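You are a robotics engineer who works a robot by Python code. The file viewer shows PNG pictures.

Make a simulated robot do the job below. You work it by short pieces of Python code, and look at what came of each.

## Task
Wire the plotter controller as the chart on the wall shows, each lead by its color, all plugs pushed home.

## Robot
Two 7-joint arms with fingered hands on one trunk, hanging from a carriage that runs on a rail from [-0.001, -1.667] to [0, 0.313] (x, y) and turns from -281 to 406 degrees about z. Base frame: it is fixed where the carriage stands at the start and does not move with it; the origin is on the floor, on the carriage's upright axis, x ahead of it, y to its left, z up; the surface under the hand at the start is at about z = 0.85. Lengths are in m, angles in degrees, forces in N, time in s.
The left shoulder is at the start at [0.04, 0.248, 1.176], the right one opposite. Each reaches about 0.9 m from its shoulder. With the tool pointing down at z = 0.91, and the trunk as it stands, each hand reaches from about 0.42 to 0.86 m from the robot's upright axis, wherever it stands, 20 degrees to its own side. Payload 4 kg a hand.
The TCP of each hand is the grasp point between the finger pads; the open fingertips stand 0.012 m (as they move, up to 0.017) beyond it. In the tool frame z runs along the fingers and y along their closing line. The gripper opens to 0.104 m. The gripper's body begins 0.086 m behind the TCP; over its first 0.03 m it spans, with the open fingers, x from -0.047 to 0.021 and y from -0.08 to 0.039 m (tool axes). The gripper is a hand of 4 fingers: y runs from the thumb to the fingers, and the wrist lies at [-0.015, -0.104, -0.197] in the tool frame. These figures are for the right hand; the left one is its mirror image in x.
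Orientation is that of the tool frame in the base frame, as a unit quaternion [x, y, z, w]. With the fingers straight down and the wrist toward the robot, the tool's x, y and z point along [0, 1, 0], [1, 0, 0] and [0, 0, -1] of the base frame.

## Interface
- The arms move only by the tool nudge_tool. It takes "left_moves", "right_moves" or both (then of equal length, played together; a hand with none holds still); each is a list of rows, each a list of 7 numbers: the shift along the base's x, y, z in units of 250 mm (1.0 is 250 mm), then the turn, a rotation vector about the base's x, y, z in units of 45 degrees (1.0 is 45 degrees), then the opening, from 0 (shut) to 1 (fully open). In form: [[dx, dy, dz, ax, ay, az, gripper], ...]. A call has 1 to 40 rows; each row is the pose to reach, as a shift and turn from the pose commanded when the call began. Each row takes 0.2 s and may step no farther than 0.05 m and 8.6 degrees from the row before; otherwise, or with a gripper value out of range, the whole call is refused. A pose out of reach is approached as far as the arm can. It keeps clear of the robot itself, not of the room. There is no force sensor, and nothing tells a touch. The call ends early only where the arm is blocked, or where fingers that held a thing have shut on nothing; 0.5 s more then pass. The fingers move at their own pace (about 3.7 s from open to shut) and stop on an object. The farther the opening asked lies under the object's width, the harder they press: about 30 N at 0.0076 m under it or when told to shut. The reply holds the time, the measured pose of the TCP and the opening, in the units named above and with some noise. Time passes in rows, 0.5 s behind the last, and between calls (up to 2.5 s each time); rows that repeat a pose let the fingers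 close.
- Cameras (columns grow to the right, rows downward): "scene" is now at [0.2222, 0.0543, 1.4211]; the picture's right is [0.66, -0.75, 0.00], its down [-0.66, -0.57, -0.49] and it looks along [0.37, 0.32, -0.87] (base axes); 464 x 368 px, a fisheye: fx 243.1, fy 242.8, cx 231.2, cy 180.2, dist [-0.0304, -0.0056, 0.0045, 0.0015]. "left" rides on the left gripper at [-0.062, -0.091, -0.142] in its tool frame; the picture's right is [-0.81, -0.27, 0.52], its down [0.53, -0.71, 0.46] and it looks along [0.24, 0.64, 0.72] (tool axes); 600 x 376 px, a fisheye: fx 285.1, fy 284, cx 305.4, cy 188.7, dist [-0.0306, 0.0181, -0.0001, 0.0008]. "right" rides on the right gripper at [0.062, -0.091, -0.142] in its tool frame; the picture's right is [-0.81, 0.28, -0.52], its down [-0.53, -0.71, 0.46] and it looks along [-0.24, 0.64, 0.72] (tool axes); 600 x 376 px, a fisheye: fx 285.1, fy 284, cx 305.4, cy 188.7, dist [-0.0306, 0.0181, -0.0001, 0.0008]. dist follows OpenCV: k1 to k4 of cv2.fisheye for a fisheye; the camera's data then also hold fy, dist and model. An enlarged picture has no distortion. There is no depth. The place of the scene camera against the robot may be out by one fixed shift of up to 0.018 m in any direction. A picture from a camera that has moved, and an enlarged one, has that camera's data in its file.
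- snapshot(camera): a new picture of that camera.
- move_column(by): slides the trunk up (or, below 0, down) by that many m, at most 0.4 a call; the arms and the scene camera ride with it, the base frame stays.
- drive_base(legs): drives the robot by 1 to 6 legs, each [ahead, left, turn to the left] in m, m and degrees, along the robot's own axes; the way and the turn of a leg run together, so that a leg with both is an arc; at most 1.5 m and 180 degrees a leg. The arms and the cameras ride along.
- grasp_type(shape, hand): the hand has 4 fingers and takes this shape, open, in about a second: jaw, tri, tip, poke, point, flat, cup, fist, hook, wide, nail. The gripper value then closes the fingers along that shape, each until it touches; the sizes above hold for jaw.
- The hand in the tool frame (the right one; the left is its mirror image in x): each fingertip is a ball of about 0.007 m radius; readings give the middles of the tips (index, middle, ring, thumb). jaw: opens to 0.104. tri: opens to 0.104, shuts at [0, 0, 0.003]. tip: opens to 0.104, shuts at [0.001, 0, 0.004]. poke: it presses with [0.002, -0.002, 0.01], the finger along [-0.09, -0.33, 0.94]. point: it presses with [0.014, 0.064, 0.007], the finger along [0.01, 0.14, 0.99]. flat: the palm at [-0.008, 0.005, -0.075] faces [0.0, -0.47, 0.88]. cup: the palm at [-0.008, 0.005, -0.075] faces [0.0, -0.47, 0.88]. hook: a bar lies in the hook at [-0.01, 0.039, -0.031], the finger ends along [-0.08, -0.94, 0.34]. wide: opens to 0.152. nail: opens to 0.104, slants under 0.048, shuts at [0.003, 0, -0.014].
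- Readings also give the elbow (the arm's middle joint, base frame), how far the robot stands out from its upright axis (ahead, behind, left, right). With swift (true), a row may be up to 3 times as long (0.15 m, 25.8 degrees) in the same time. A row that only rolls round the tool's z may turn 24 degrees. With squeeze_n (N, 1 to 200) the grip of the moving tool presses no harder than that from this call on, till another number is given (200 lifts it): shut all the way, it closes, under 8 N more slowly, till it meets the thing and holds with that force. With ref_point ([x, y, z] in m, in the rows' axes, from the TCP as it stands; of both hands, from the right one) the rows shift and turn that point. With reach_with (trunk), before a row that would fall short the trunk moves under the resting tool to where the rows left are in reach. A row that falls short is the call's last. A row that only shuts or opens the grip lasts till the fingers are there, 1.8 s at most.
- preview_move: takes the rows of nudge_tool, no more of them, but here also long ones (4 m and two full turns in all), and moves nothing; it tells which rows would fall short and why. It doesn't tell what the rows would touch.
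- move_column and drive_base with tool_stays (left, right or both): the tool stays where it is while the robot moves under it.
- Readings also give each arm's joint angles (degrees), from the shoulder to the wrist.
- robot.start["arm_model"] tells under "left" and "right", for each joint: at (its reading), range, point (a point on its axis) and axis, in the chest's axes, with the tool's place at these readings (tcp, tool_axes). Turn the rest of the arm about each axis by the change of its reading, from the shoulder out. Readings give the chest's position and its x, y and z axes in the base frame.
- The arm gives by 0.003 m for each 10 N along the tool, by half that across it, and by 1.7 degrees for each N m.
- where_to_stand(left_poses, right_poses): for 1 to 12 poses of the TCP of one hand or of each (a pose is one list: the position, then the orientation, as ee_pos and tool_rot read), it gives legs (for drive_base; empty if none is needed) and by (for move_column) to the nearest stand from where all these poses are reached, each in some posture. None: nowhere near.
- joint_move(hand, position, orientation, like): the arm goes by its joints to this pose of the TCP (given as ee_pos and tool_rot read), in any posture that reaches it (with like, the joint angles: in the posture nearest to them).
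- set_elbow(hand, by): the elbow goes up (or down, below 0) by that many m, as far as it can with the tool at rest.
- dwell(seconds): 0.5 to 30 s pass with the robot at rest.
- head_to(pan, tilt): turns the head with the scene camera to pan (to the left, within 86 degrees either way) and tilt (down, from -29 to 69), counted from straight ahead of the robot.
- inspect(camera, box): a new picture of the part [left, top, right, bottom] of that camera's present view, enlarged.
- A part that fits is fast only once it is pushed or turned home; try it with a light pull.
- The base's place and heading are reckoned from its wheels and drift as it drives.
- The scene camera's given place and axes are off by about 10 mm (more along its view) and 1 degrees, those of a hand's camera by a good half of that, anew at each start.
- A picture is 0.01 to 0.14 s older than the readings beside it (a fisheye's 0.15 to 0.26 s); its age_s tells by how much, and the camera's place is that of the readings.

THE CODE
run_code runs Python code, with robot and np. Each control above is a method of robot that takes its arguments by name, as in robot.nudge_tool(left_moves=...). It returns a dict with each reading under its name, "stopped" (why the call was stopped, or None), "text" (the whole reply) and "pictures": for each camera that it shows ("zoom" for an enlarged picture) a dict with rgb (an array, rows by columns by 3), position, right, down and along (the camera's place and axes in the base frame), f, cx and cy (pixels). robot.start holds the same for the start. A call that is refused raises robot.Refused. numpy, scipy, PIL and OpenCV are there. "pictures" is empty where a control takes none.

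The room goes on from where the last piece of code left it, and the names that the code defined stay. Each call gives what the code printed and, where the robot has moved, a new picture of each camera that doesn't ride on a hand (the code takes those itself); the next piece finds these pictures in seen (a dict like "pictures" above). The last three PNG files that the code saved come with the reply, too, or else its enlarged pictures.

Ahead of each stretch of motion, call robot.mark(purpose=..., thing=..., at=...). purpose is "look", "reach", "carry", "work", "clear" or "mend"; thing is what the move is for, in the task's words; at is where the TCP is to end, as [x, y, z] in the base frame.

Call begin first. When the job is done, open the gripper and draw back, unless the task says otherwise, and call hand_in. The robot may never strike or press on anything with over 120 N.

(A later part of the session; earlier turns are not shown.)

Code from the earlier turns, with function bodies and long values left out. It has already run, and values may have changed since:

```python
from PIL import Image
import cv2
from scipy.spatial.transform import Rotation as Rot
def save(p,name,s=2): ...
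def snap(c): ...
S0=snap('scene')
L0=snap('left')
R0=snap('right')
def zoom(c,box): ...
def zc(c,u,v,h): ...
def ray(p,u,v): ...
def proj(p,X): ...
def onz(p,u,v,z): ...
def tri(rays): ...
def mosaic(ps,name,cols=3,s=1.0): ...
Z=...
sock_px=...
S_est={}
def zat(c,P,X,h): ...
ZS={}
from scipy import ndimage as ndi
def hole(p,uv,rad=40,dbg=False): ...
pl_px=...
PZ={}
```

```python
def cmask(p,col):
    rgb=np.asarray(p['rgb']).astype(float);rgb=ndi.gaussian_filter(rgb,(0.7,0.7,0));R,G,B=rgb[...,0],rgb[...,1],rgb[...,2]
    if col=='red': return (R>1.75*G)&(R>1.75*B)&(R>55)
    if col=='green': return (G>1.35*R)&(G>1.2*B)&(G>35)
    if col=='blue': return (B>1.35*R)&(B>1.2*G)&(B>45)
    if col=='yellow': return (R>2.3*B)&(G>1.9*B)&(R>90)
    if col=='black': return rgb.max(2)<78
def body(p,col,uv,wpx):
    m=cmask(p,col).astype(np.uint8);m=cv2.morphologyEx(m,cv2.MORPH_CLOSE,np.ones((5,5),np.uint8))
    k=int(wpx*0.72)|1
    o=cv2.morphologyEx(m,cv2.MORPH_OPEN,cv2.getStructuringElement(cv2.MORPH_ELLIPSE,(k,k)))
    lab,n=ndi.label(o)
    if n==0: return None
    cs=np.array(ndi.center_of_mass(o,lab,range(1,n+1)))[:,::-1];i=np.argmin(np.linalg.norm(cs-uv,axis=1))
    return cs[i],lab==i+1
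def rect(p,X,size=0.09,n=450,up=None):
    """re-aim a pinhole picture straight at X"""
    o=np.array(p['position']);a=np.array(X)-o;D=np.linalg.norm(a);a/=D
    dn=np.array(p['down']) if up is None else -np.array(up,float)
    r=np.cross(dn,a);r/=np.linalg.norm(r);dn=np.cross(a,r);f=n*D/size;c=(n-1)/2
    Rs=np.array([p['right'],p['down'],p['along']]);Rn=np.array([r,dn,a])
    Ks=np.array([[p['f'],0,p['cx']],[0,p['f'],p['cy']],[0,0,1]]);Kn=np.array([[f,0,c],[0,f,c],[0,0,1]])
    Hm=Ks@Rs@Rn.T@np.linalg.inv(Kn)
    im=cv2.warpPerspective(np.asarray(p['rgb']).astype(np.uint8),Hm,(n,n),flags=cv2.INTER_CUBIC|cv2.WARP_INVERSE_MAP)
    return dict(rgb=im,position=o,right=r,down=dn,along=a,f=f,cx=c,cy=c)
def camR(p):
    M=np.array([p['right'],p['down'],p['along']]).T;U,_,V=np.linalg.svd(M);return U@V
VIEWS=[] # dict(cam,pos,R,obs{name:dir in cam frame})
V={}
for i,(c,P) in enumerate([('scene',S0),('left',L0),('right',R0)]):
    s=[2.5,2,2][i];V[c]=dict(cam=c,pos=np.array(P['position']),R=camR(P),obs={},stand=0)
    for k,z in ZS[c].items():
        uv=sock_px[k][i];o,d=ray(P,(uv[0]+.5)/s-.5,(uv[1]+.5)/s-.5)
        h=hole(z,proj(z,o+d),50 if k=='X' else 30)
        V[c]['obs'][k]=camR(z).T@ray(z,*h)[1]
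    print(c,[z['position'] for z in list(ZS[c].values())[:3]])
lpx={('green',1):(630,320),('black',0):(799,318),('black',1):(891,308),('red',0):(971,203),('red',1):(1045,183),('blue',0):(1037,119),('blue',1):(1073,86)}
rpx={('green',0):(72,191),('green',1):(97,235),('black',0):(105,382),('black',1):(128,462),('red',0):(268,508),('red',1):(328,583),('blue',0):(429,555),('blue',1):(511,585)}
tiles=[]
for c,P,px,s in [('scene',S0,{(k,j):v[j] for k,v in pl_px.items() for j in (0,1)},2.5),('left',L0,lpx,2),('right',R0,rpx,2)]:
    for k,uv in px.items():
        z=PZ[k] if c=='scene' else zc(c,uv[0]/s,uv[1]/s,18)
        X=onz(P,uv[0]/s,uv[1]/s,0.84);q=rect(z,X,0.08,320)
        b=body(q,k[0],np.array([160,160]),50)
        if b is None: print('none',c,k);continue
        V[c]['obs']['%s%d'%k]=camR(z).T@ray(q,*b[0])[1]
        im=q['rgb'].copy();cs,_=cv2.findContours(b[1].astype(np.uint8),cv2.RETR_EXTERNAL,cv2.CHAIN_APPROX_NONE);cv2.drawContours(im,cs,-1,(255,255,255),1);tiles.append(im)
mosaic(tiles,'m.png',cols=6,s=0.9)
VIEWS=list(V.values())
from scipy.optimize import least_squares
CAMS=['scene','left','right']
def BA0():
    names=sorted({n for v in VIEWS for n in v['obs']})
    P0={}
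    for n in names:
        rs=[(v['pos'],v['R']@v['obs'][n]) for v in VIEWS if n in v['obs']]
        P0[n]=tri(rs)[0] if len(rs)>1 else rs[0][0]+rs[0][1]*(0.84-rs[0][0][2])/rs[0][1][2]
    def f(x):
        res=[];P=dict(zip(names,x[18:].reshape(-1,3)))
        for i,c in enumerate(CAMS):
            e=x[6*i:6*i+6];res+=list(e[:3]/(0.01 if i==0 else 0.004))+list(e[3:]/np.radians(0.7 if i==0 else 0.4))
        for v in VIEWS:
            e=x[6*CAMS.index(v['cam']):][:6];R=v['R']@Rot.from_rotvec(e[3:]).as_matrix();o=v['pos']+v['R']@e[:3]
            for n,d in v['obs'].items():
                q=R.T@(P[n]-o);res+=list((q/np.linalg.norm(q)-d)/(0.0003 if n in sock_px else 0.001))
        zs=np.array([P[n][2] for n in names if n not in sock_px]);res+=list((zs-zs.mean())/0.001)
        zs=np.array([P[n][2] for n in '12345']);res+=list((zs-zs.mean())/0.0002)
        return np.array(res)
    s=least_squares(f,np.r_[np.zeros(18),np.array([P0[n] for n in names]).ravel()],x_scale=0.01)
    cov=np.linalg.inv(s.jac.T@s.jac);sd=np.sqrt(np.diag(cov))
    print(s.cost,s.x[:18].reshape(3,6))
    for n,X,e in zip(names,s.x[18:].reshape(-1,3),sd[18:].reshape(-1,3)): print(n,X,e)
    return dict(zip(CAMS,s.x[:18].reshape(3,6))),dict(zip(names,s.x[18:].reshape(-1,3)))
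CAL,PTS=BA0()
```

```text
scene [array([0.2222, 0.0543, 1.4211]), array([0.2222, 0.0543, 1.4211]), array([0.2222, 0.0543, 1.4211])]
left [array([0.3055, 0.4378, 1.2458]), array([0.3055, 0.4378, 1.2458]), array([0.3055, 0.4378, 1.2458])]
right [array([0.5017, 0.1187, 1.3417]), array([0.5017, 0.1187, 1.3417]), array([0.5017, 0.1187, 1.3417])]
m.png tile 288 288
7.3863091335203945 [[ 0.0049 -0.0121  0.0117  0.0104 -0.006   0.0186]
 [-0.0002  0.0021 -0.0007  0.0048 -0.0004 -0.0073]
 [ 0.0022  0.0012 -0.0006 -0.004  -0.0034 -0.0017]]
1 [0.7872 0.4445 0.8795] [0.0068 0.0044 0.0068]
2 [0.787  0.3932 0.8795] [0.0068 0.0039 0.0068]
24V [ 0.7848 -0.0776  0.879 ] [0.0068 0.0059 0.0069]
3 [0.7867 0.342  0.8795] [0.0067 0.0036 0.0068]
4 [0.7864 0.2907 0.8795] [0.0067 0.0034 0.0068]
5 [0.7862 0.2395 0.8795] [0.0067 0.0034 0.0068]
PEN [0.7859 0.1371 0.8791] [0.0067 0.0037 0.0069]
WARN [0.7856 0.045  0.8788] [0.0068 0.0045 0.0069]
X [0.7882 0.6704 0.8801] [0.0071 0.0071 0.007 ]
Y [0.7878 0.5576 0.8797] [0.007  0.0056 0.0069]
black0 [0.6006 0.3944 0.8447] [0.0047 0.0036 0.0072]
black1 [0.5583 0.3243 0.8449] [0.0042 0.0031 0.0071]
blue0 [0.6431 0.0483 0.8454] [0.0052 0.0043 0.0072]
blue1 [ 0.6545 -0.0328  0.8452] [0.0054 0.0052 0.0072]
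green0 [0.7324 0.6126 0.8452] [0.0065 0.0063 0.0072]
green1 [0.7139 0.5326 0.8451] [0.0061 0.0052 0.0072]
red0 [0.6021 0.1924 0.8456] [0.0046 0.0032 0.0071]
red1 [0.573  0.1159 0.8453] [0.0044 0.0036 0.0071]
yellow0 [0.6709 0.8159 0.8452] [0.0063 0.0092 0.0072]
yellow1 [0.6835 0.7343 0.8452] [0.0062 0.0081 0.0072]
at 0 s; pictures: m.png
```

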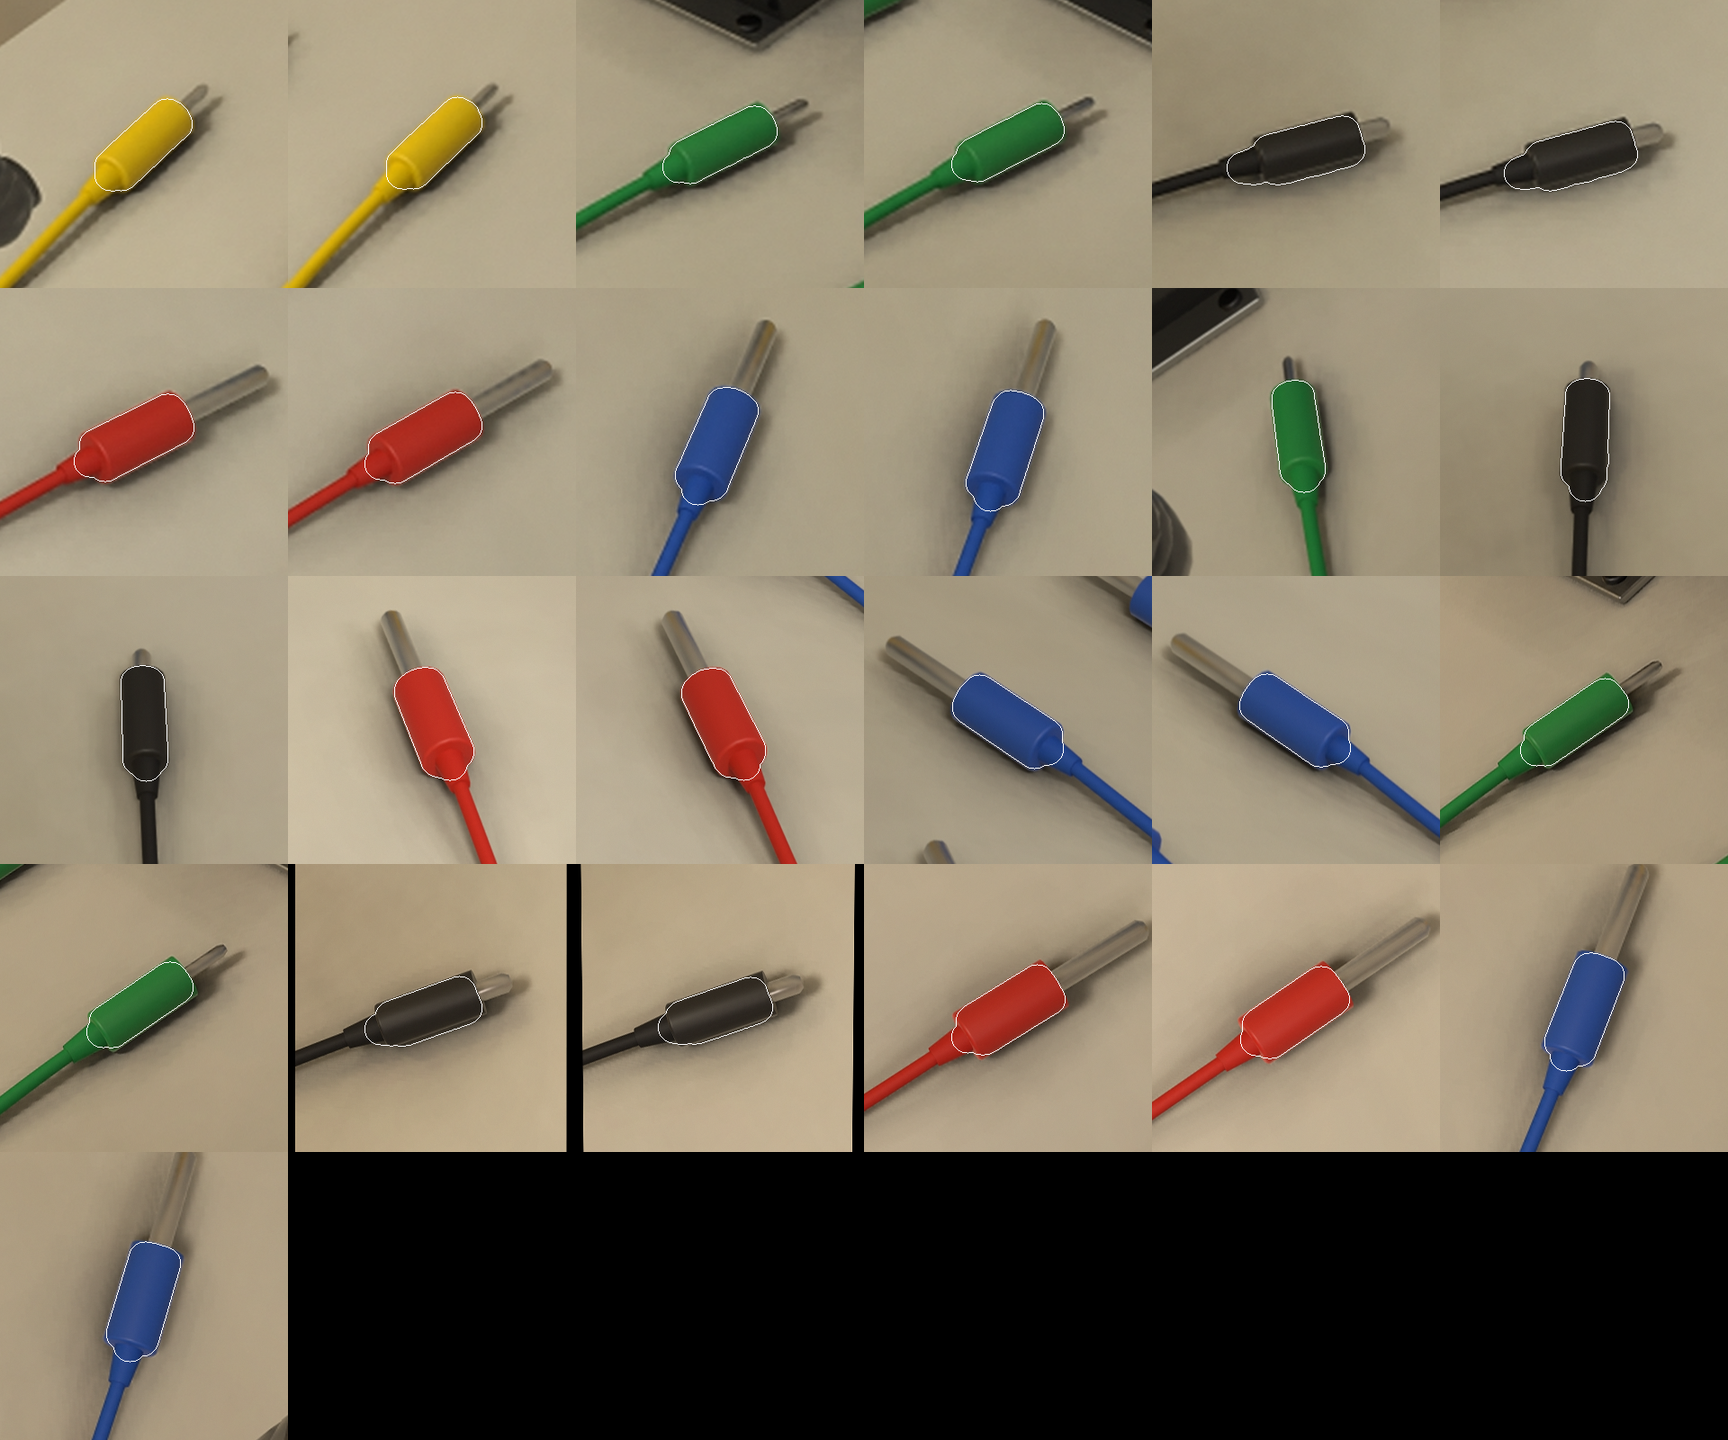

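```python
def fix(p,c):
    """picture with the fitted mounting error applied"""
    e=CAL[c];R0_=camR(p);R=R0_@Rot.from_rotvec(e[3:]).as_matrix();q=dict(p)
    q['position']=np.array(p['position'])+R0_@e[:3];q['right'],q['down'],q['along']=R.T;return q
ST=robot.start
def pose(h,st=None):
    st=st or ST;return np.array(st[h+'_ee_pos']),Rot.from_quat(st[h+'_tool_rot']).as_matrix()
tiles=[]
for c,P,h in [('right',R0,'right'),('left',L0,'left'),('scene',S0,'left'),('scene',S0,'right')]:
    p,R=pose(h)
    for j in (0,3):
        X=p+R@np.array(ST[h+'_fingertips'][j])
        z=fix(zat(c,fix(P,c),X,50 if c!='scene' else 20),c);q=rect(z,X,0.06,420);im=q['rgb'].copy()
        for t in ST[h+'_fingertips']:
            Y=p+R@np.array(t);uv=proj(q,Y);cv2.circle(im,tuple(int(a) for a in uv),int(0.007*q['f']/np.linalg.norm(Y-q['position'])),(255,255,0),1)
        tiles.append(im)
mosaic(tiles,'m.png',cols=4)
a=zoom('scene',[60,30,170,125]);b=zoom('scene',[350,20,450,135]);mosaic([a,b],'n.png',s=1.6)
```

```text
Traceback (most recent call last):
  File "code7", line 13, in <module>
    z=fix(zat(c,fix(P,c),X,50 if c!='scene' else 20),c);q=rect(z,X,0.06,420);im=q['rgb'].copy()
          ~~~^^^^^^^^^^^^^^^^^^^^^^^^^^^^^^^^^^^^^^^
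  File "code4", line 19, in zat
    u,v=proj(P,X);return zc(c,u,v,h)
                         ~~^^^^^^^^^
  File "code3", line 4, in zc
    return zoom(c,[u-h,v-h,u+h,v+h])
  File "code3", line 2, in zoom
    r=robot.inspect(camera=c,box=[float(b) for b in box]); return r['pictures']['zoom']
Refused: 378.55138074812476 is not a number from 0 to 376
at 0 s; pictures: 067_zoom.png, 068_zoom.png, 069_zoom.png
```

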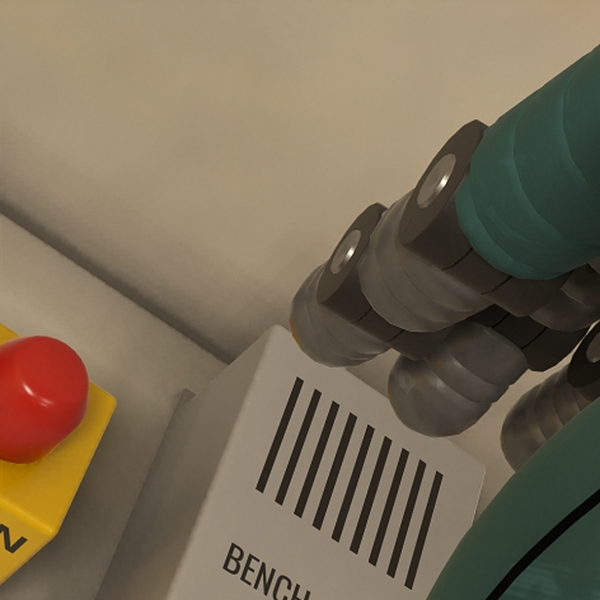

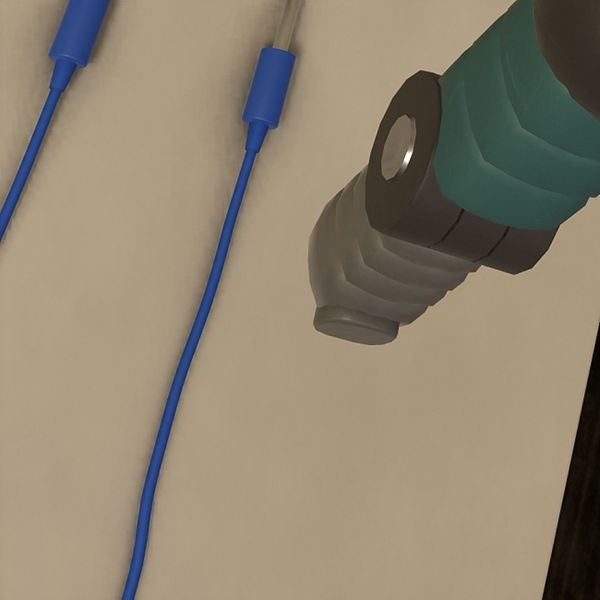

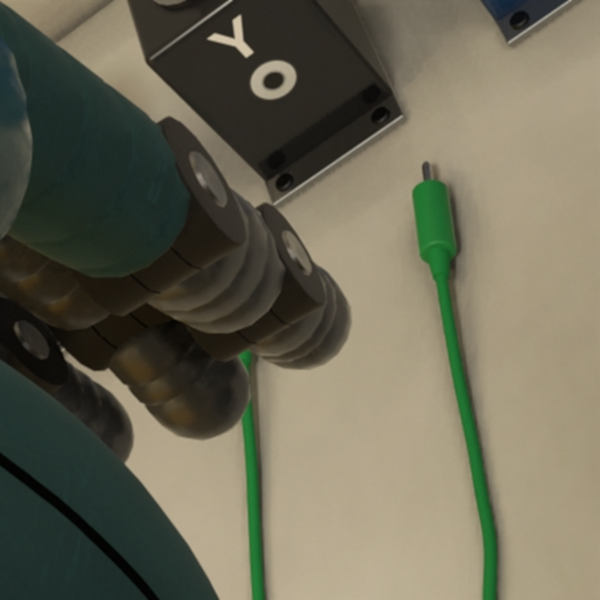

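```python
SZ={'scene':(464,368),'left':(600,376),'right':(600,376)}
def zc(c,u,v,h):
    W,H=SZ[c];u=min(max(u,h),W-h);v=min(max(v,h),H-h)
    return zoom(c,[u-h,v-h,u+h,v+h])
tiles=[]
for c,P,h in [('right',R0,'right'),('left',L0,'left'),('scene',S0,'left'),('scene',S0,'right')]:
    p,R=pose(h)
    for j in (0,3):
        X=p+R@np.array(ST[h+'_fingertips'][j])
        z=fix(zat(c,fix(P,c),X,50 if c!='scene' else 20),c);q=rect(z,X,0.06,400);im=q['rgb'].copy()
        for t in ST[h+'_fingertips']:
            Y=p+R@np.array(t);uv=proj(q,Y);cv2.circle(im,tuple(int(a) for a in uv),int(0.007*q['f']/np.linalg.norm(Y-q['position'])),(255,255,0),1)
        tiles.append(im)
mosaic(tiles,'m.png',cols=4)
a=zoom('scene',[60,30,170,125]);b=zoom('scene',[350,20,450,135]);mosaic([a,b],'n.png',s=1.6)
AM=robot.start['arm_model']
def rodr(a,t):
    K=np.array([[0,-a[2],a[1]],[a[2],0,-a[0]],[-a[1],a[0],0]]);return np.eye(3)+np.sin(t)*K+(1-np.cos(t))*K@K
_A={h:(np.array(AM[h]['point']),np.array(AM[h]['axis'])/np.linalg.norm(AM[h]['axis'],axis=1)[:,None],np.array(AM[h]['at']),np.array(AM[h]['range']),np.array(AM[h]['tcp']),np.array(AM[h]['tool_axes']).T) for h in AM}
def fk(h,q,full=False):
    pts,ax,at,rg,tcp,TA=_A[h];R=np.eye(3);t=np.zeros(3);J=[];A=[]
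    for i in range(7):
        J.append(R@pts[i]+t);A.append(R@ax[i]);Ri=rodr(ax[i],np.radians(q[i]-at[i]));t=t+R@(pts[i]-Ri@pts[i]);R=R@Ri
    return (R@tcp+t,R@TA,np.array(J),np.array(A)) if full else (R@tcp+t,R@TA)
def ik(h,p,R,q0,it=60):
    rg=_A[h][3];q=np.array(q0,float);mid=rg.mean(1);half=(rg[:,1]-rg[:,0])/2
    for k in range(it):
        pp,RR,Jp,A=fk(h,q,True);e=np.r_[p-pp,0.3*Rot.from_matrix(R@RR.T).as_rotvec()]
        J=np.vstack([np.cross(A,pp-Jp).T,0.3*A.T]);Ji=J.T@np.linalg.inv(J@J.T+1e-4*np.eye(6))
        dq=Ji@e
        if k<it-10: dq+=(np.eye(7)-Ji@J)@(-0.5*((q-mid)/half)**5)
        dq*=min(1,0.3/np.abs(dq).max());q=np.clip(q+np.degrees(dq),rg[:,0],rg[:,1])
    return q,np.linalg.norm(e),np.minimum(q-rg[:,0],rg[:,1]-q).min()
def Rz(a): return Rot.from_euler('z',a,degrees=True).as_matrix()
def graspR(h,yaw=0,tilt=0,roll=0):
    s=1 if h=='right' else -1
    R=np.array([[s,0,0],[0,-s,0],[0,0,-1]],float).T
    return Rz(yaw)@Rot.from_euler('x',s*roll,degrees=True).as_matrix()@Rot.from_euler('y',-tilt,degrees=True).as_matrix()@R
def reach(h,p,R,by,hd,cz,q0=None):
    B=Rz(hd);return ik(h,B.T@(np.array(p)-[0,by,cz]),B.T@R,ST[h+'_joint angles'] if q0 is None else q0)
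for h in ('right','left'):
  for tilt in (0,25):
    for hd in ((0,20,40) if h=='right' else (0,-20,-40)):
        by=0.31 if h=='right' else 0.15
        print(h,tilt,hd,[ (lambda r:'%.0f/%.0f'%(r[1]*1000,r[2]))(reach(h,[0.772,y,0.882],graspR(h,0,tilt),by,hd,1.177)) for y in (-0.08,0.05,0.24,0.34,0.45,0.56,0.67)])
```

```text
m.png tile 400 400
n.png tile 742 742
right 0 0 ['44/17', '49/4', '80/15', '148/8', '255/8', '312/0', '441/0']
right 0 20 ['0/26', '0/21', '12/16', '50/13', '103/0', '167/8', '252/7']
right 0 40 ['0/24', '0/15', '0/13', '0/12', '25/0', '87/7', '158/0']
right 25 0 ['0/39', '0/35', '26/11', '130/7', '243/0', '350/7', '512/7']
right 25 20 ['0/31', '0/29', '0/24', '0/24', '50/0', '113/2', '219/8']
right 25 40 ['0/41', '0/25', '0/17', '0/17', '0/17', '40/8', '113/14']
left 0 0 ['726/0', '611/0', '459/0', '391/0', '338/0', '338/0', '240/0']
left 0 -20 ['558/0', '425/0', '242/0', '156/0', '0/11', '0/17', '0/26']
left 0 -40 ['294/0', '208/0', '0/9', '0/10', '0/14', '0/23', '0/22']
left 25 0 ['665/0', '207/0', '20/0', '0/20', '0/28', '0/36', '0/29']
left 25 -20 ['102/1', '29/0', '0/17', '0/20', '0/27', '0/31', '0/36']
left 25 -40 ['27/0', '0/13', '0/17', '0/20', '0/26', '0/37', '0/40']
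at 0 s; pictures: m.png, n.png
```

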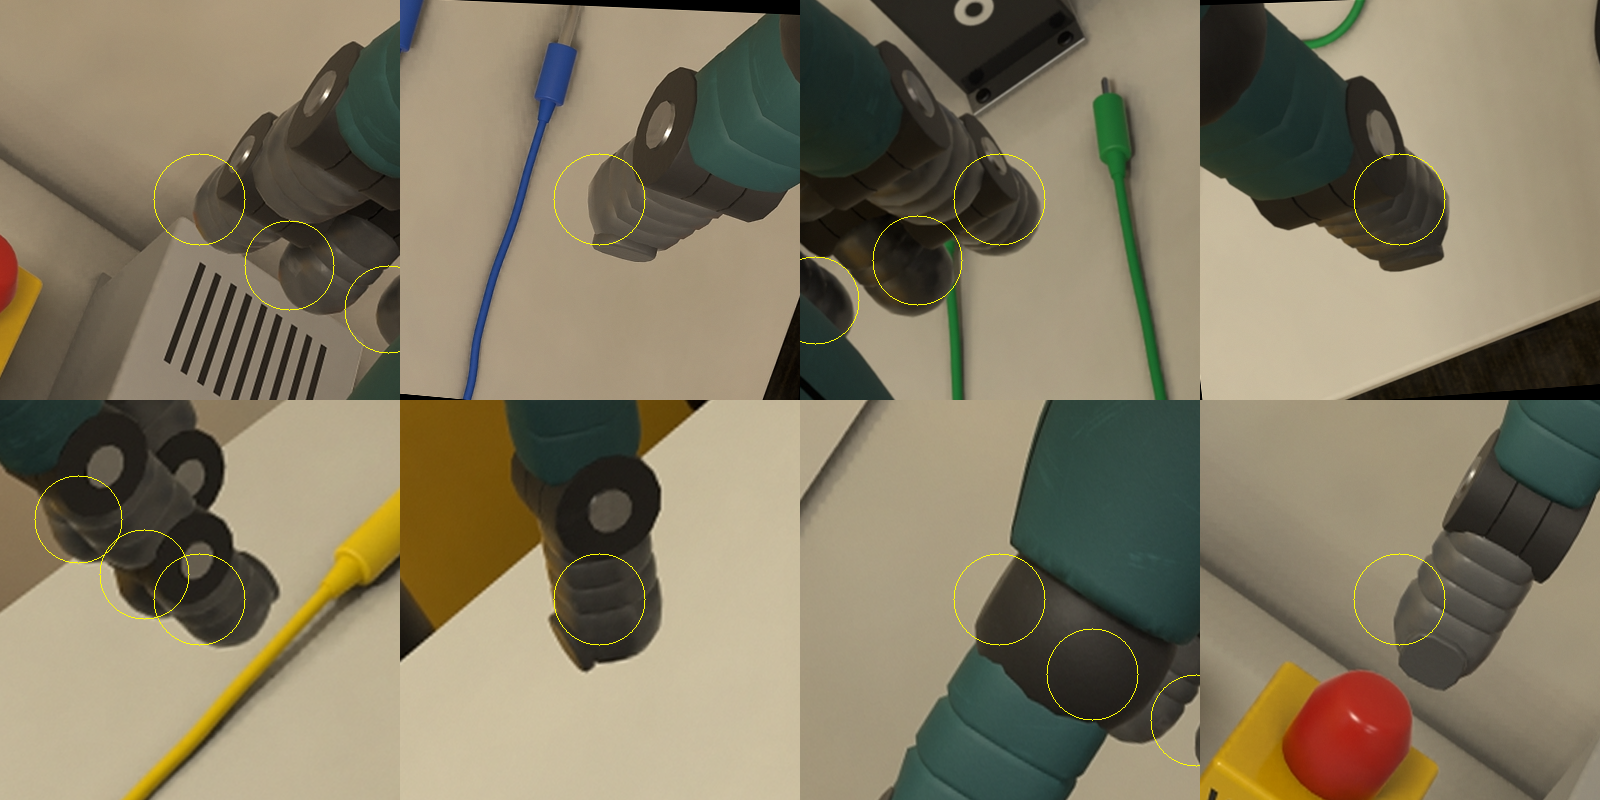

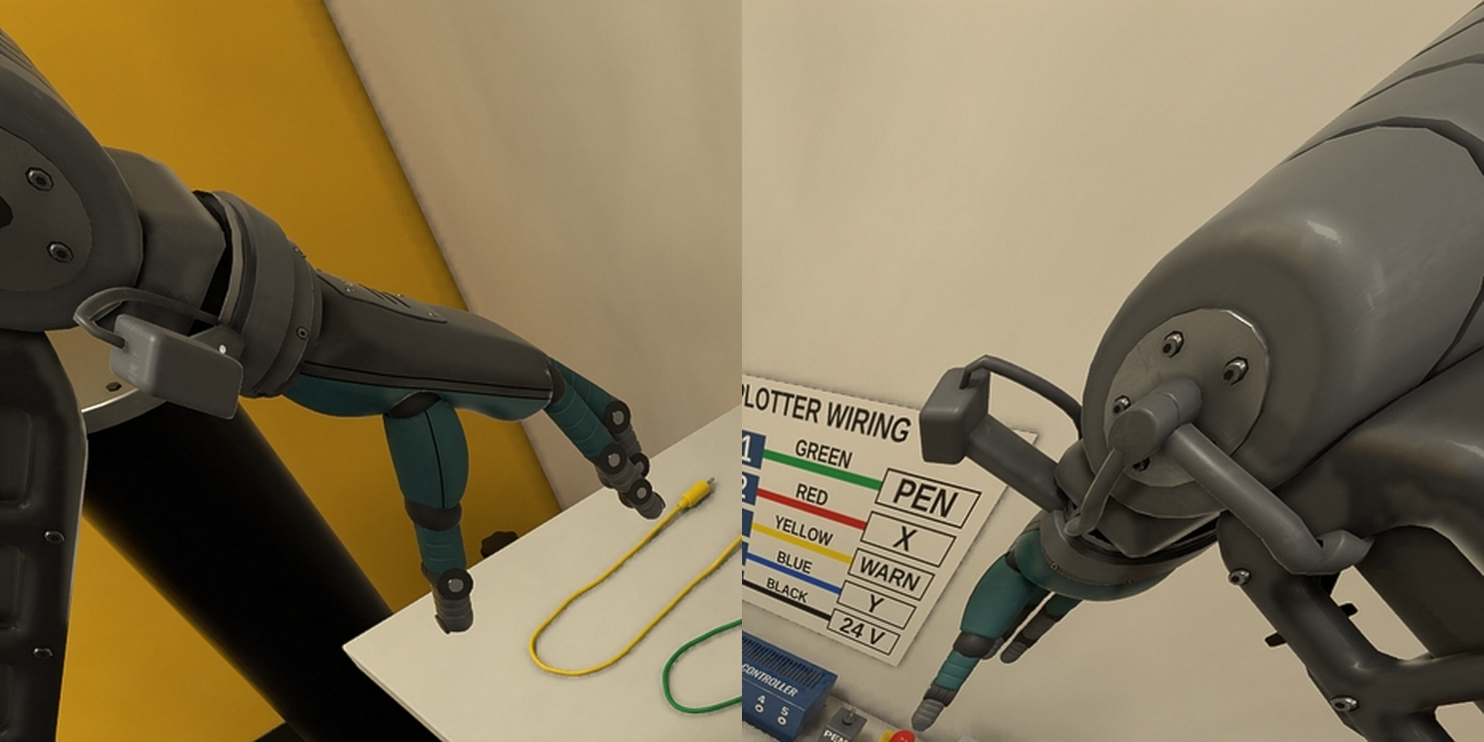

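```python
def projN(p,X):
    d=X-np.array(p['position']);c=d@camR(p)
    if p.get('model')=='fisheye':
        r=np.hypot(c[...,0],c[...,1])+1e-12;th=np.arctan2(r,c[...,2]);k=p['dist'];td=th*(1+k[0]*th**2+k[1]*th**4+k[2]*th**6+k[3]*th**8)
        return np.stack([p['cx']+p['f']*td*c[...,0]/r,p['cy']+p['fy']*td*c[...,1]/r],-1)
    return np.stack([p['cx']+p['f']*c[...,0]/c[...,2],p['cy']+p['f']*c[...,1]/c[...,2]],-1)
def topview(c='scene',z=0.843,name='top.png',res=0.0008,xr=(0.28,0.86),yr=(-0.22,0.95)):
    P=fix(snap(c),c);xs=np.arange(xr[1],xr[0],-res);ys=np.arange(yr[1],yr[0],-res)
    G=np.stack(list(np.meshgrid(xs,ys,indexing='ij'))+[np.full((len(xs),len(ys)),z)],-1)
    uv=projN(P,G).astype(np.float32);out=cv2.remap(np.asarray(P['rgb']).astype(np.uint8),uv[...,0],uv[...,1],cv2.INTER_CUBIC);bf=np.zeros(G.shape[:2])
    for x in (0.42,0.68):
        for y in np.arange(yr[0]+0.12,yr[1],0.22):
            try: q=fix(zat(c,P,[x,y,z],52),c)
            except Exception as e: continue
            uv=projN(q,G).astype(np.float32);n=q['rgb'].shape[0];sc=np.minimum(uv,n-1-uv).min(-1)*q['f']
            im=cv2.remap(np.asarray(q['rgb']).astype(np.uint8),uv[...,0],uv[...,1],cv2.INTER_CUBIC);m=sc>bf;out[m]=im[m];bf[m]=sc[m]
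    for x in np.arange(0.3,xr[1],0.1):
        r=int((xr[1]-x)/res);cv2.putText(out,'%.1f'%x,(2,r+4),0,0.45,(255,0,255),1)
        for y in np.arange(-0.2,yr[1],0.1):
            cc=int((yr[1]-y)/res);cv2.drawMarker(out,(cc,r),(255,0,255),0,7)
            if x<0.31: cv2.putText(out,'%.1f'%y,(cc-12,r+18),0,0.45,(255,0,255),1)
    Image.fromarray(out).save(name);return out
T0=topview()
yaw0={'yellow':10,'green':-12,'black':-30,'red':-20,'blue':8}
tg=[(k,PTS[k]-[0.015,0,0],0) for k in ['X','Y','1','5','PEN','WARN','24V']]+[(k,PTS[k],yaw0[k[:-1]]) for k in ['yellow0','green0','black1','red1','blue1']]
print([t[0] for t in tg])
for roll in (0,20):
  for by,hd in [(0,-35),(0,-45),(0,-60),(0.08,-45),(0.08,-60),(0.15,-70)]:
    print(roll,by,hd,[(lambda r:'%.0f/%.0f'%(r[1]*1000,r[2]))(reach('left',p,graspR('left',yw,25,roll),by,hd,1.177)) for k,p,yw in tg])
print(graspR('left',0,25,20)@np.array([0.015,-0.104,-0.197]))
print(reach('left',PTS['3'],graspR('left',0,25,0),0,-45,1.177))
```

```text
['X', 'Y', '1', '5', 'PEN', 'WARN', '24V', 'yellow0', 'green0', 'black1', 'red1', 'blue1']
0 0 -35 ['0/45', '0/41', '0/39', '0/22', '0/18', '0/16', '0/13', '4/9', '0/49', '0/8', '0/14', '0/6']
0 0 -45 ['0/46', '0/42', '0/41', '0/23', '0/19', '0/16', '0/14', '18/0', '0/50', '0/6', '0/7', '0/7']
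0 0 -60 ['0/28', '0/44', '0/40', '0/30', '0/22', '0/18', '0/15', '56/13', '0/38', '0/8', '2/0', '0/8']
0 0.08 -45 ['0/45', '0/41', '0/34', '0/20', '0/17', '0/14', '0/13', '0/52', '0/44', '0/1', '0/13', '0/5']
0 0.08 -60 ['0/43', '0/40', '0/42', '0/23', '0/18', '0/16', '0/15', '0/22', '0/46', '0/0', '0/4', '0/6']
0 0.15 -70 ['0/36', '0/37', '0/41', '0/25', '0/20', '0/18', '0/18', '0/20', '0/41', '32/0', '0/5', '0/6']
20 0 -35 ['2/8', '0/34', '0/26', '0/12', '0/19', '0/17', '0/15', '37/13', '0/42', '0/15', '0/10', '0/9']
20 0 -45 ['5/5', '0/32', '0/23', '0/25', '0/18', '0/15', '0/14', '78/0', '0/40', '0/14', '0/6', '0/8']
20 0 -60 ['42/0', '0/35', '0/24', '0/36', '0/25', '0/17', '0/14', '115/14', '0/24', '0/17', '0/0', '0/7']
20 0.08 -45 ['0/36', '0/25', '0/18', '0/20', '0/16', '0/14', '0/13', '0/30', '0/33', '0/7', '0/9', '0/7']
20 0.08 -60 ['0/33', '0/26', '0/21', '0/28', '0/18', '0/14', '0/13', '28/7', '0/35', '0/7', '0/1', '0/7']
20 0.15 -70 ['0/26', '0/23', '0/24', '0/32', '0/21', '0/16', '0/15', '0/4', '0/30', '0/3', '0/1', '0/6']
[-0.0969 -0.0388  0.1974]
(array([ 37.4891,   9.9426,  67.6383,  93.1568, -52.5513, -73.9965,
        62.9257]), np.float64(3.110413184309889e-16), np.float64(32.94264226717092))
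at 0 s; pictures: top.png
```

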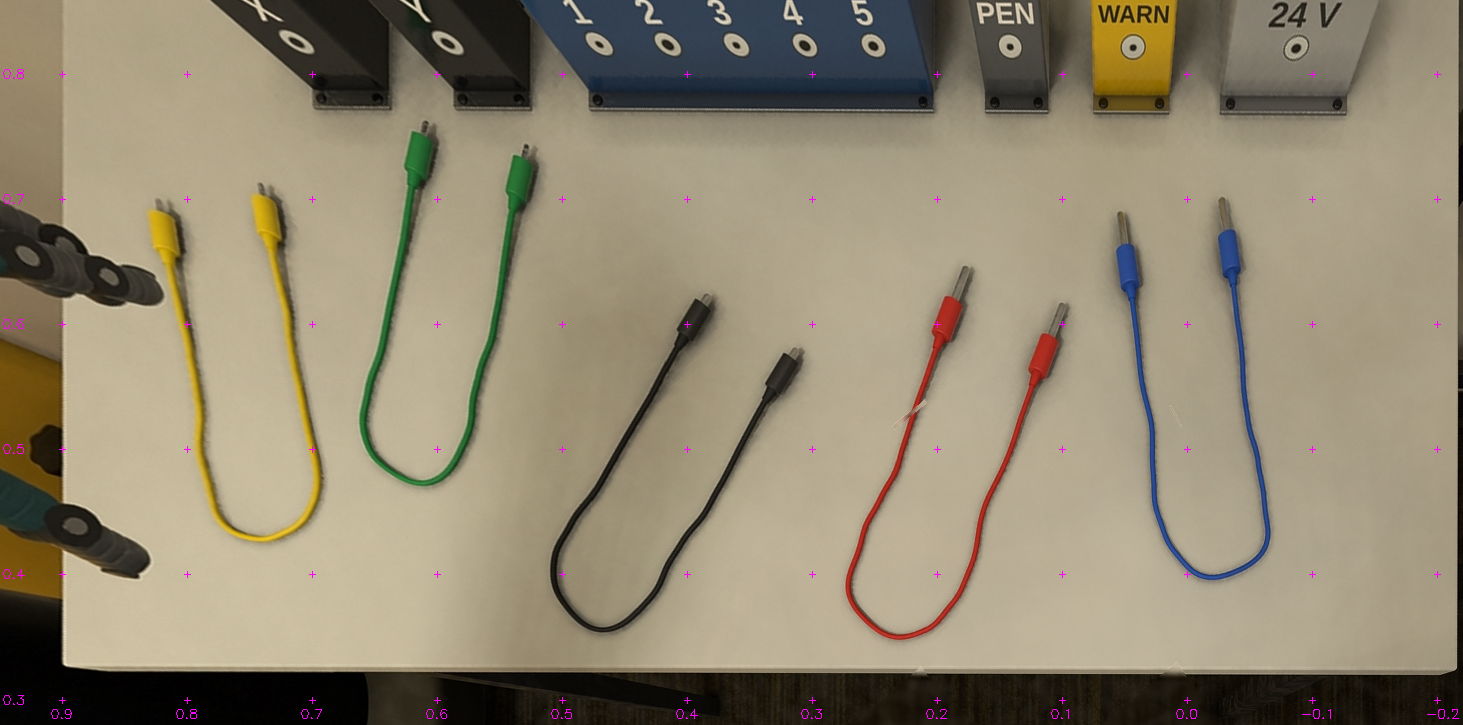

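```python
robot.mark(purpose='reach',thing='green lead, first plug',at=[0.714,0.533,0.85])
ST=robot.grasp_type(shape='tip',hand='left');print(ST['text'])
a=zoom('scene',[70,35,170,125]);L=snap('left');save(L,'l.png');save(a,'n.png')
```

```text
time_s: 0.9
left_ee_pos: [0.3941, 0.4993, 1.1041]
left_tool_rot: [0.707, 0.707, 0.0, 0.001]
left_grip_width: 0.103
left_shape: tip
left_fingertips: [[0.0005, 0.0567, 0.003], [0.0088, -0.0027, -0.0434], [0.0253, -0.0065, -0.0518], [0.0, -0.0584, 0.0018]]
left_joint angles: [-5.4, 62.8, 46.9, 121.2, 73.5, -101.0, 10.3]
left_elbow: [0.0478, 0.5474, 1.048]
right_ee_pos: [0.5913, 0.0585, 1.1987]
right_tool_rot: [0.707, 0.707, 0.0, 0.0]
right_grip_width: 0.1036
right_shape: jaw
right_fingertips: [[0.0063, 0.0582, 0.0027], [-0.0116, 0.0587, 0.004], [-0.0282, 0.0591, 0.0001], [0.0003, -0.0592, 0.0016]]
right_joint angles: [105.9, 6.9, -75.4, 73.8, -113.5, 94.9, -116.8]
right_elbow: [0.3533, -0.2579, 1.2709]
trunk travel left (down, up): [-0.298, 0.465]
robot x, y, heading: [0.0034, -0.0015, -0.2]
stands out: [0.667, 0.094, 0.616, 0.332]
chest position: [-0.0003, -0.0008, 1.1772]
chest axes: [[1.0, 0.0, 0.0], [0.0, 1.0, 0.0], [0.0, 0.0, 1.0]]
head pan, tilt: [41.1, 60.4]
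at 1 s; pictures: scene, l.png, n.png
```

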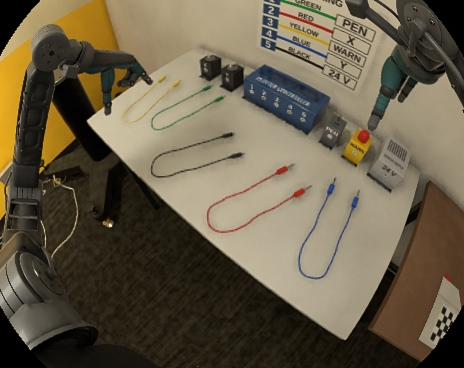

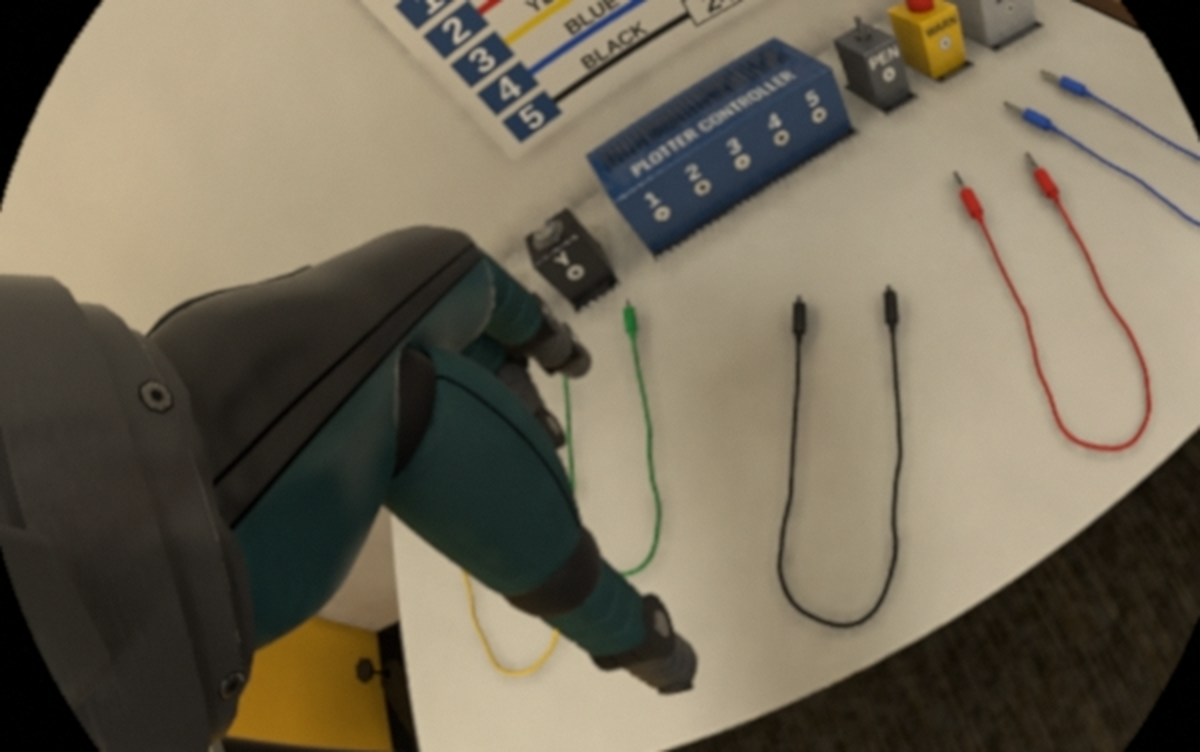

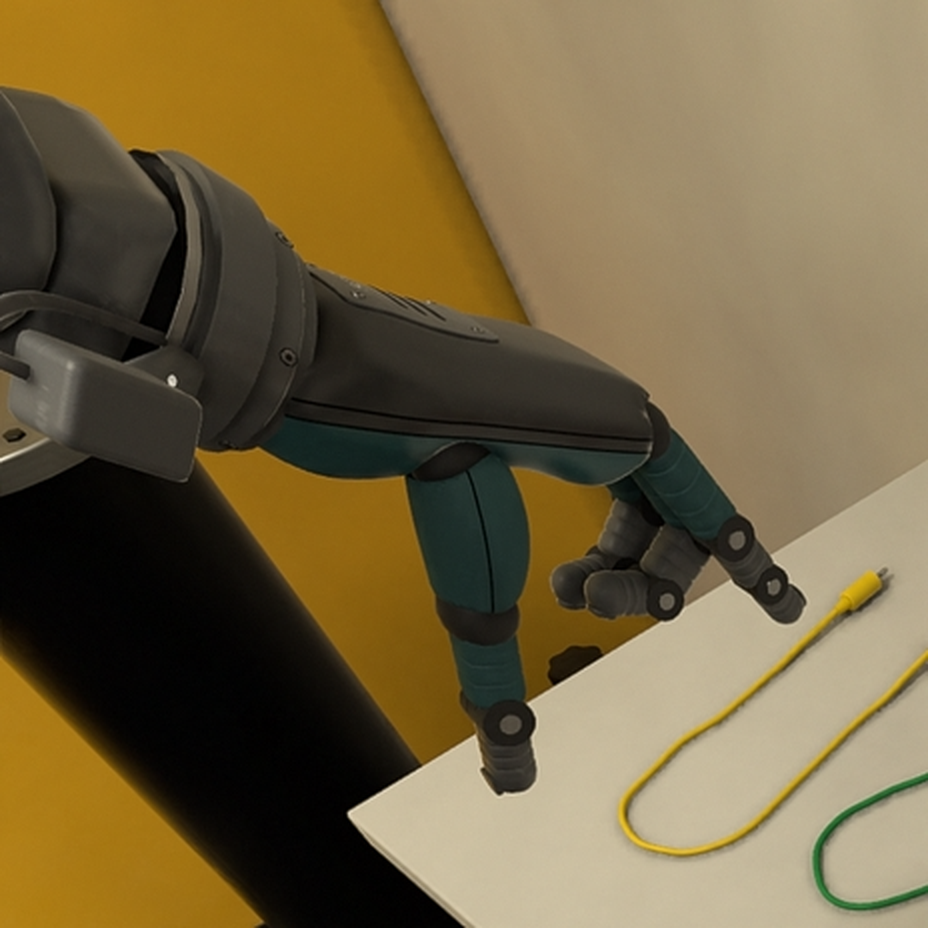

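```python
from scipy.spatial.transform import Slerp
GR={'left':1.0,'right':1.0}
def path_rows(h,wps,R1=None,g=None,vmax=0.04,wmax=7.0,rfrac=(0,1),gfrac=(0,0.8),blend=0.04,nmin=2):
    """flowing path from the present pose through wps (corners rounded)"""
    p0,R0_=pose(h);P=[p0]+[np.array(w,float) for w in wps];pts=[P[0]]
    for i in range(1,len(P)-1):
        a,b,c=P[i-1:i+2];la,lc=np.linalg.norm(a-b),np.linalg.norm(c-b)
        A=b+(a-b)*min(blend/la,0.5);C=b+(c-b)*min(blend/lc,0.5)
        pts+=[(1-t)**2*A+2*t*(1-t)*b+t*t*C for t in np.linspace(0,1,12)]
    pts=np.array(pts+[P[-1]]);s=np.r_[0,np.cumsum(np.linalg.norm(np.diff(pts,axis=0),axis=1)+1e-9)];Ln=s[-1];s/=Ln
    rv=np.zeros(3) if R1 is None else Rot.from_matrix(R1@R0_.T).as_rotvec(degrees=True)
    g0=GR[h];g1=g0 if g is None else g
    sm=lambda u,fr:(lambda t:t*t*(3-2*t))(np.clip((u-fr[0])/(fr[1]-fr[0]),0,1)) if tuple(fr)!=(0,1) else u
    for n in range(nmin,41):
        t=(np.arange(n)+0.5)/n;v=np.minimum(1,np.minimum(t,1-t)/0.25);u=np.cumsum(v)/v.sum()
        X=np.stack([np.interp(u,s,pts[:,k]) for k in range(3)],1)-p0;W=sm(u,rfrac)[:,None]*rv
        if np.linalg.norm(np.diff(np.vstack([[0,0,0],X]),axis=0),axis=1).max()<=vmax and np.linalg.norm(np.diff(np.vstack([[0,0,0],W]),axis=0),axis=1).max()<=wmax: break
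    G=g0+(g1-g0)*np.clip(((np.arange(n)+1)/n-gfrac[0])/(gfrac[1]-gfrac[0]),0,1)
    return np.c_[X/0.25,W/45,G].tolist()
def brief(h='left'):
    print('t',ST['time_s'],'stop',ST['stopped'],'pos',ST[h+'_ee_pos'],'w',ST[h+'_grip_width'],'tips',ST[h+'_fingertips'][0],ST[h+'_fingertips'][3],'\n  q',ST[h+'_joint angles'],'elb',ST[h+'_elbow'],'chest',ST['chest position'])
def play(h,rows,**kw):
    global ST
    ST=robot.nudge_tool(**{h+'_moves':rows},**kw);GR[h]=rows[-1][6];brief(h)
    if ST['stopped']: print(ST['text'])
def go(h,wps,R1=None,g=None,sq=None,**kw):
    play(h,path_rows(h,wps,R1,g,**kw),**({} if sq is None else {'squeeze_n':sq}))
# fingertip sightings at the start (ball centres read from the 400 px tiles)
TIPOBS=[]
for c,P,h,j,uv in [('right',R0,'right',0,(236,210)),('right',R0,'right',3,(233,208)),('left',L0,'left',0,(196,212)),('left',L0,'left',3,(205,215)),('scene',S0,'left',0,(222,203)),('scene',S0,'left',3,(217,218)),('scene',S0,'right',3,(239,235))]:
    p,R=pose(h,robot.start);X=p+R@np.array(robot.start[h+'_fingertips'][j]);Pf=dict(fix(P,c));q=rect(Pf,X,0.06,400)
    TIPOBS.append((c,np.array(P['position']),camR(P),X,camR(Pf).T@ray(q,*uv)[1]))
TILT=40
rows=path_rows('left',[[0.62,0.54,1.0],[0.690,0.538,0.915]],graspR('left',-11,TILT),g=0.36)
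print(len(rows));print(robot.preview_move(left_moves=rows)['text'])
q=ST['left_joint angles'];p0,R0_=pose('left')
for r in rows:
    q,e,m=reach('left',p0+np.array(r[:3])*.25,Rot.from_rotvec(np.array(r[3:6])*45,degrees=True).as_matrix()@R0_,0,0,1.177,q);print(q.round(0),round(e,4),fk('left',q,True)[2][3]+[0,0,1.177])
```

```text
17
every row is in reach
left fingertips at the last pose, as now bent (base frame): [[0.704, 0.594, 0.913], [0.656, 0.541, 0.942], [0.638, 0.541, 0.939], [0.68, 0.48, 0.914]]
[-24.  68.  59. 121.  79. -92.  13.] 0.0 [0.0154 0.5596 1.0837]
[-23.  68.  57. 121.  78. -90.  15.] 0.0 [0.0176 0.5594 1.0826]
[-22.  68.  54. 120.  75. -88.  19.] 0.0 [0.0212 0.5592 1.0809]
[-20.  69.  49. 118.  71. -84.  24.] 0.0 [0.0268 0.559  1.0795]
[-17.  69.  43. 116.  67. -80.  31.] 0.0 [0.0342 0.5593 1.0796]
[-14.  70.  36. 114.  63. -76.  38.] 0.0 [0.0423 0.5602 1.0825]
[-11.  72.  29. 112.  60. -71.  47.] 0.0 [0.0511 0.5622 1.09  ]
[ -7.  76.  20. 109.  56. -66.  57.] 0.0 [0.0608 0.5656 1.1058]
[  1.  85.   4. 106.  56. -57.  72.] 0.0 [0.0711 0.5717 1.1518]
[ 22.  79. -16. 102.  49. -60.  78.] 0.0 [0.0939 0.5653 1.1237]
[ 28.  73. -21.  98.  42. -62.  84.] 0.0 [0.1155 0.555  1.0968]
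[ 29.  66. -21.  95.  34. -64.  89.] 0.0 [0.1354 0.5393 1.0656]
[ 28.  55. -15.  91.  24. -67.  90.] 0.0 [0.1554 0.5104 1.0214]
[ 27.  43.  -6.  87.  13. -69.  88.] 0.0 [0.1764 0.4665 0.977 ]
[ 28.  31.   3.  84.   3. -69.  83.] 0.0 [0.1966 0.4185 0.9473]
[ 29.  24.   8.  82.  -4. -68.  79.] 0.0 [0.2105 0.3856 0.9356]
[ 30.  22.  11.  82.  -6. -67.  78.] 0.0 [0.2159 0.3732 0.9327]
at 1 s; pictures: scene
```

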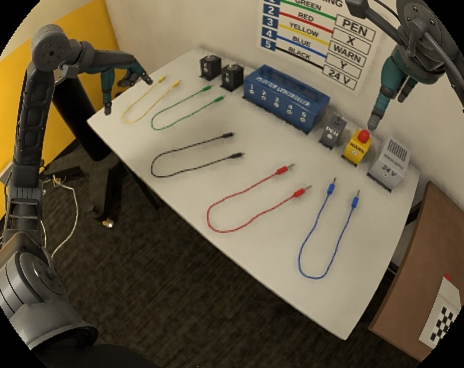

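```python
play('left',rows)
SOCK=list(sock_px)
def look_sockets(c,names,rad=28,show=None,stand=0,add=True):
    P=snap(c);Pf=fix(P,c);v=dict(cam=c,pos=np.array(P['position']),R=camR(P),obs={},stand=stand);tiles=[]
    for k in names:
        uv=proj(Pf,PTS[k]);W,H=SZ[c]
        if not(8<uv[0]<W-8 and 8<uv[1]<H-8) or np.hypot(uv[0]-P['cx'],uv[1]-P['cy'])>0.9*P['f']: continue
        D=np.linalg.norm(PTS[k]-Pf['position']);z=fix(zc(c,*uv,max(10,0.035/D*P['f'])),c);q=rect(z,PTS[k],0.05,250);h=hole(q,[125,125],rad*2)
        im=q['rgb'].copy();cv2.putText(im,c+' '+k,(3,14),0,0.5,(255,255,0),1)
        if h is not None: v['obs'][k]=camR(z).T@ray(q,*h)[1];cv2.drawMarker(im,tuple(int(round(a)) for a in h),(255,0,255),0,9)
        tiles.append(im)
    if add: VIEWS.append(v)
    return v,tiles,P
v,tiles,L=look_sockets('left',SOCK,add=False);mosaic(tiles,'m.png',cols=5);save(L,'l.png');print(list(v['obs']),L['position'])
```

```text
t 4.7 stop None pos [0.6905, 0.537, 0.9159] w 0.0357 tips [-0.0004, 0.0264, 0.0037] [0.0006, -0.0266, 0.0032] 
  q [29.8, 39.0, -8.2, 81.6, 7.0, -67.1, 95.3] elb [0.1955, 0.4483, 0.9719] chest [-0.0002, -0.0008, 1.1777]
m.png tile 250 250
['X', 'Y', '1', '2'] [0.6308 0.4592 1.0649]
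at 5 s; pictures: scene, m.png, l.png
```

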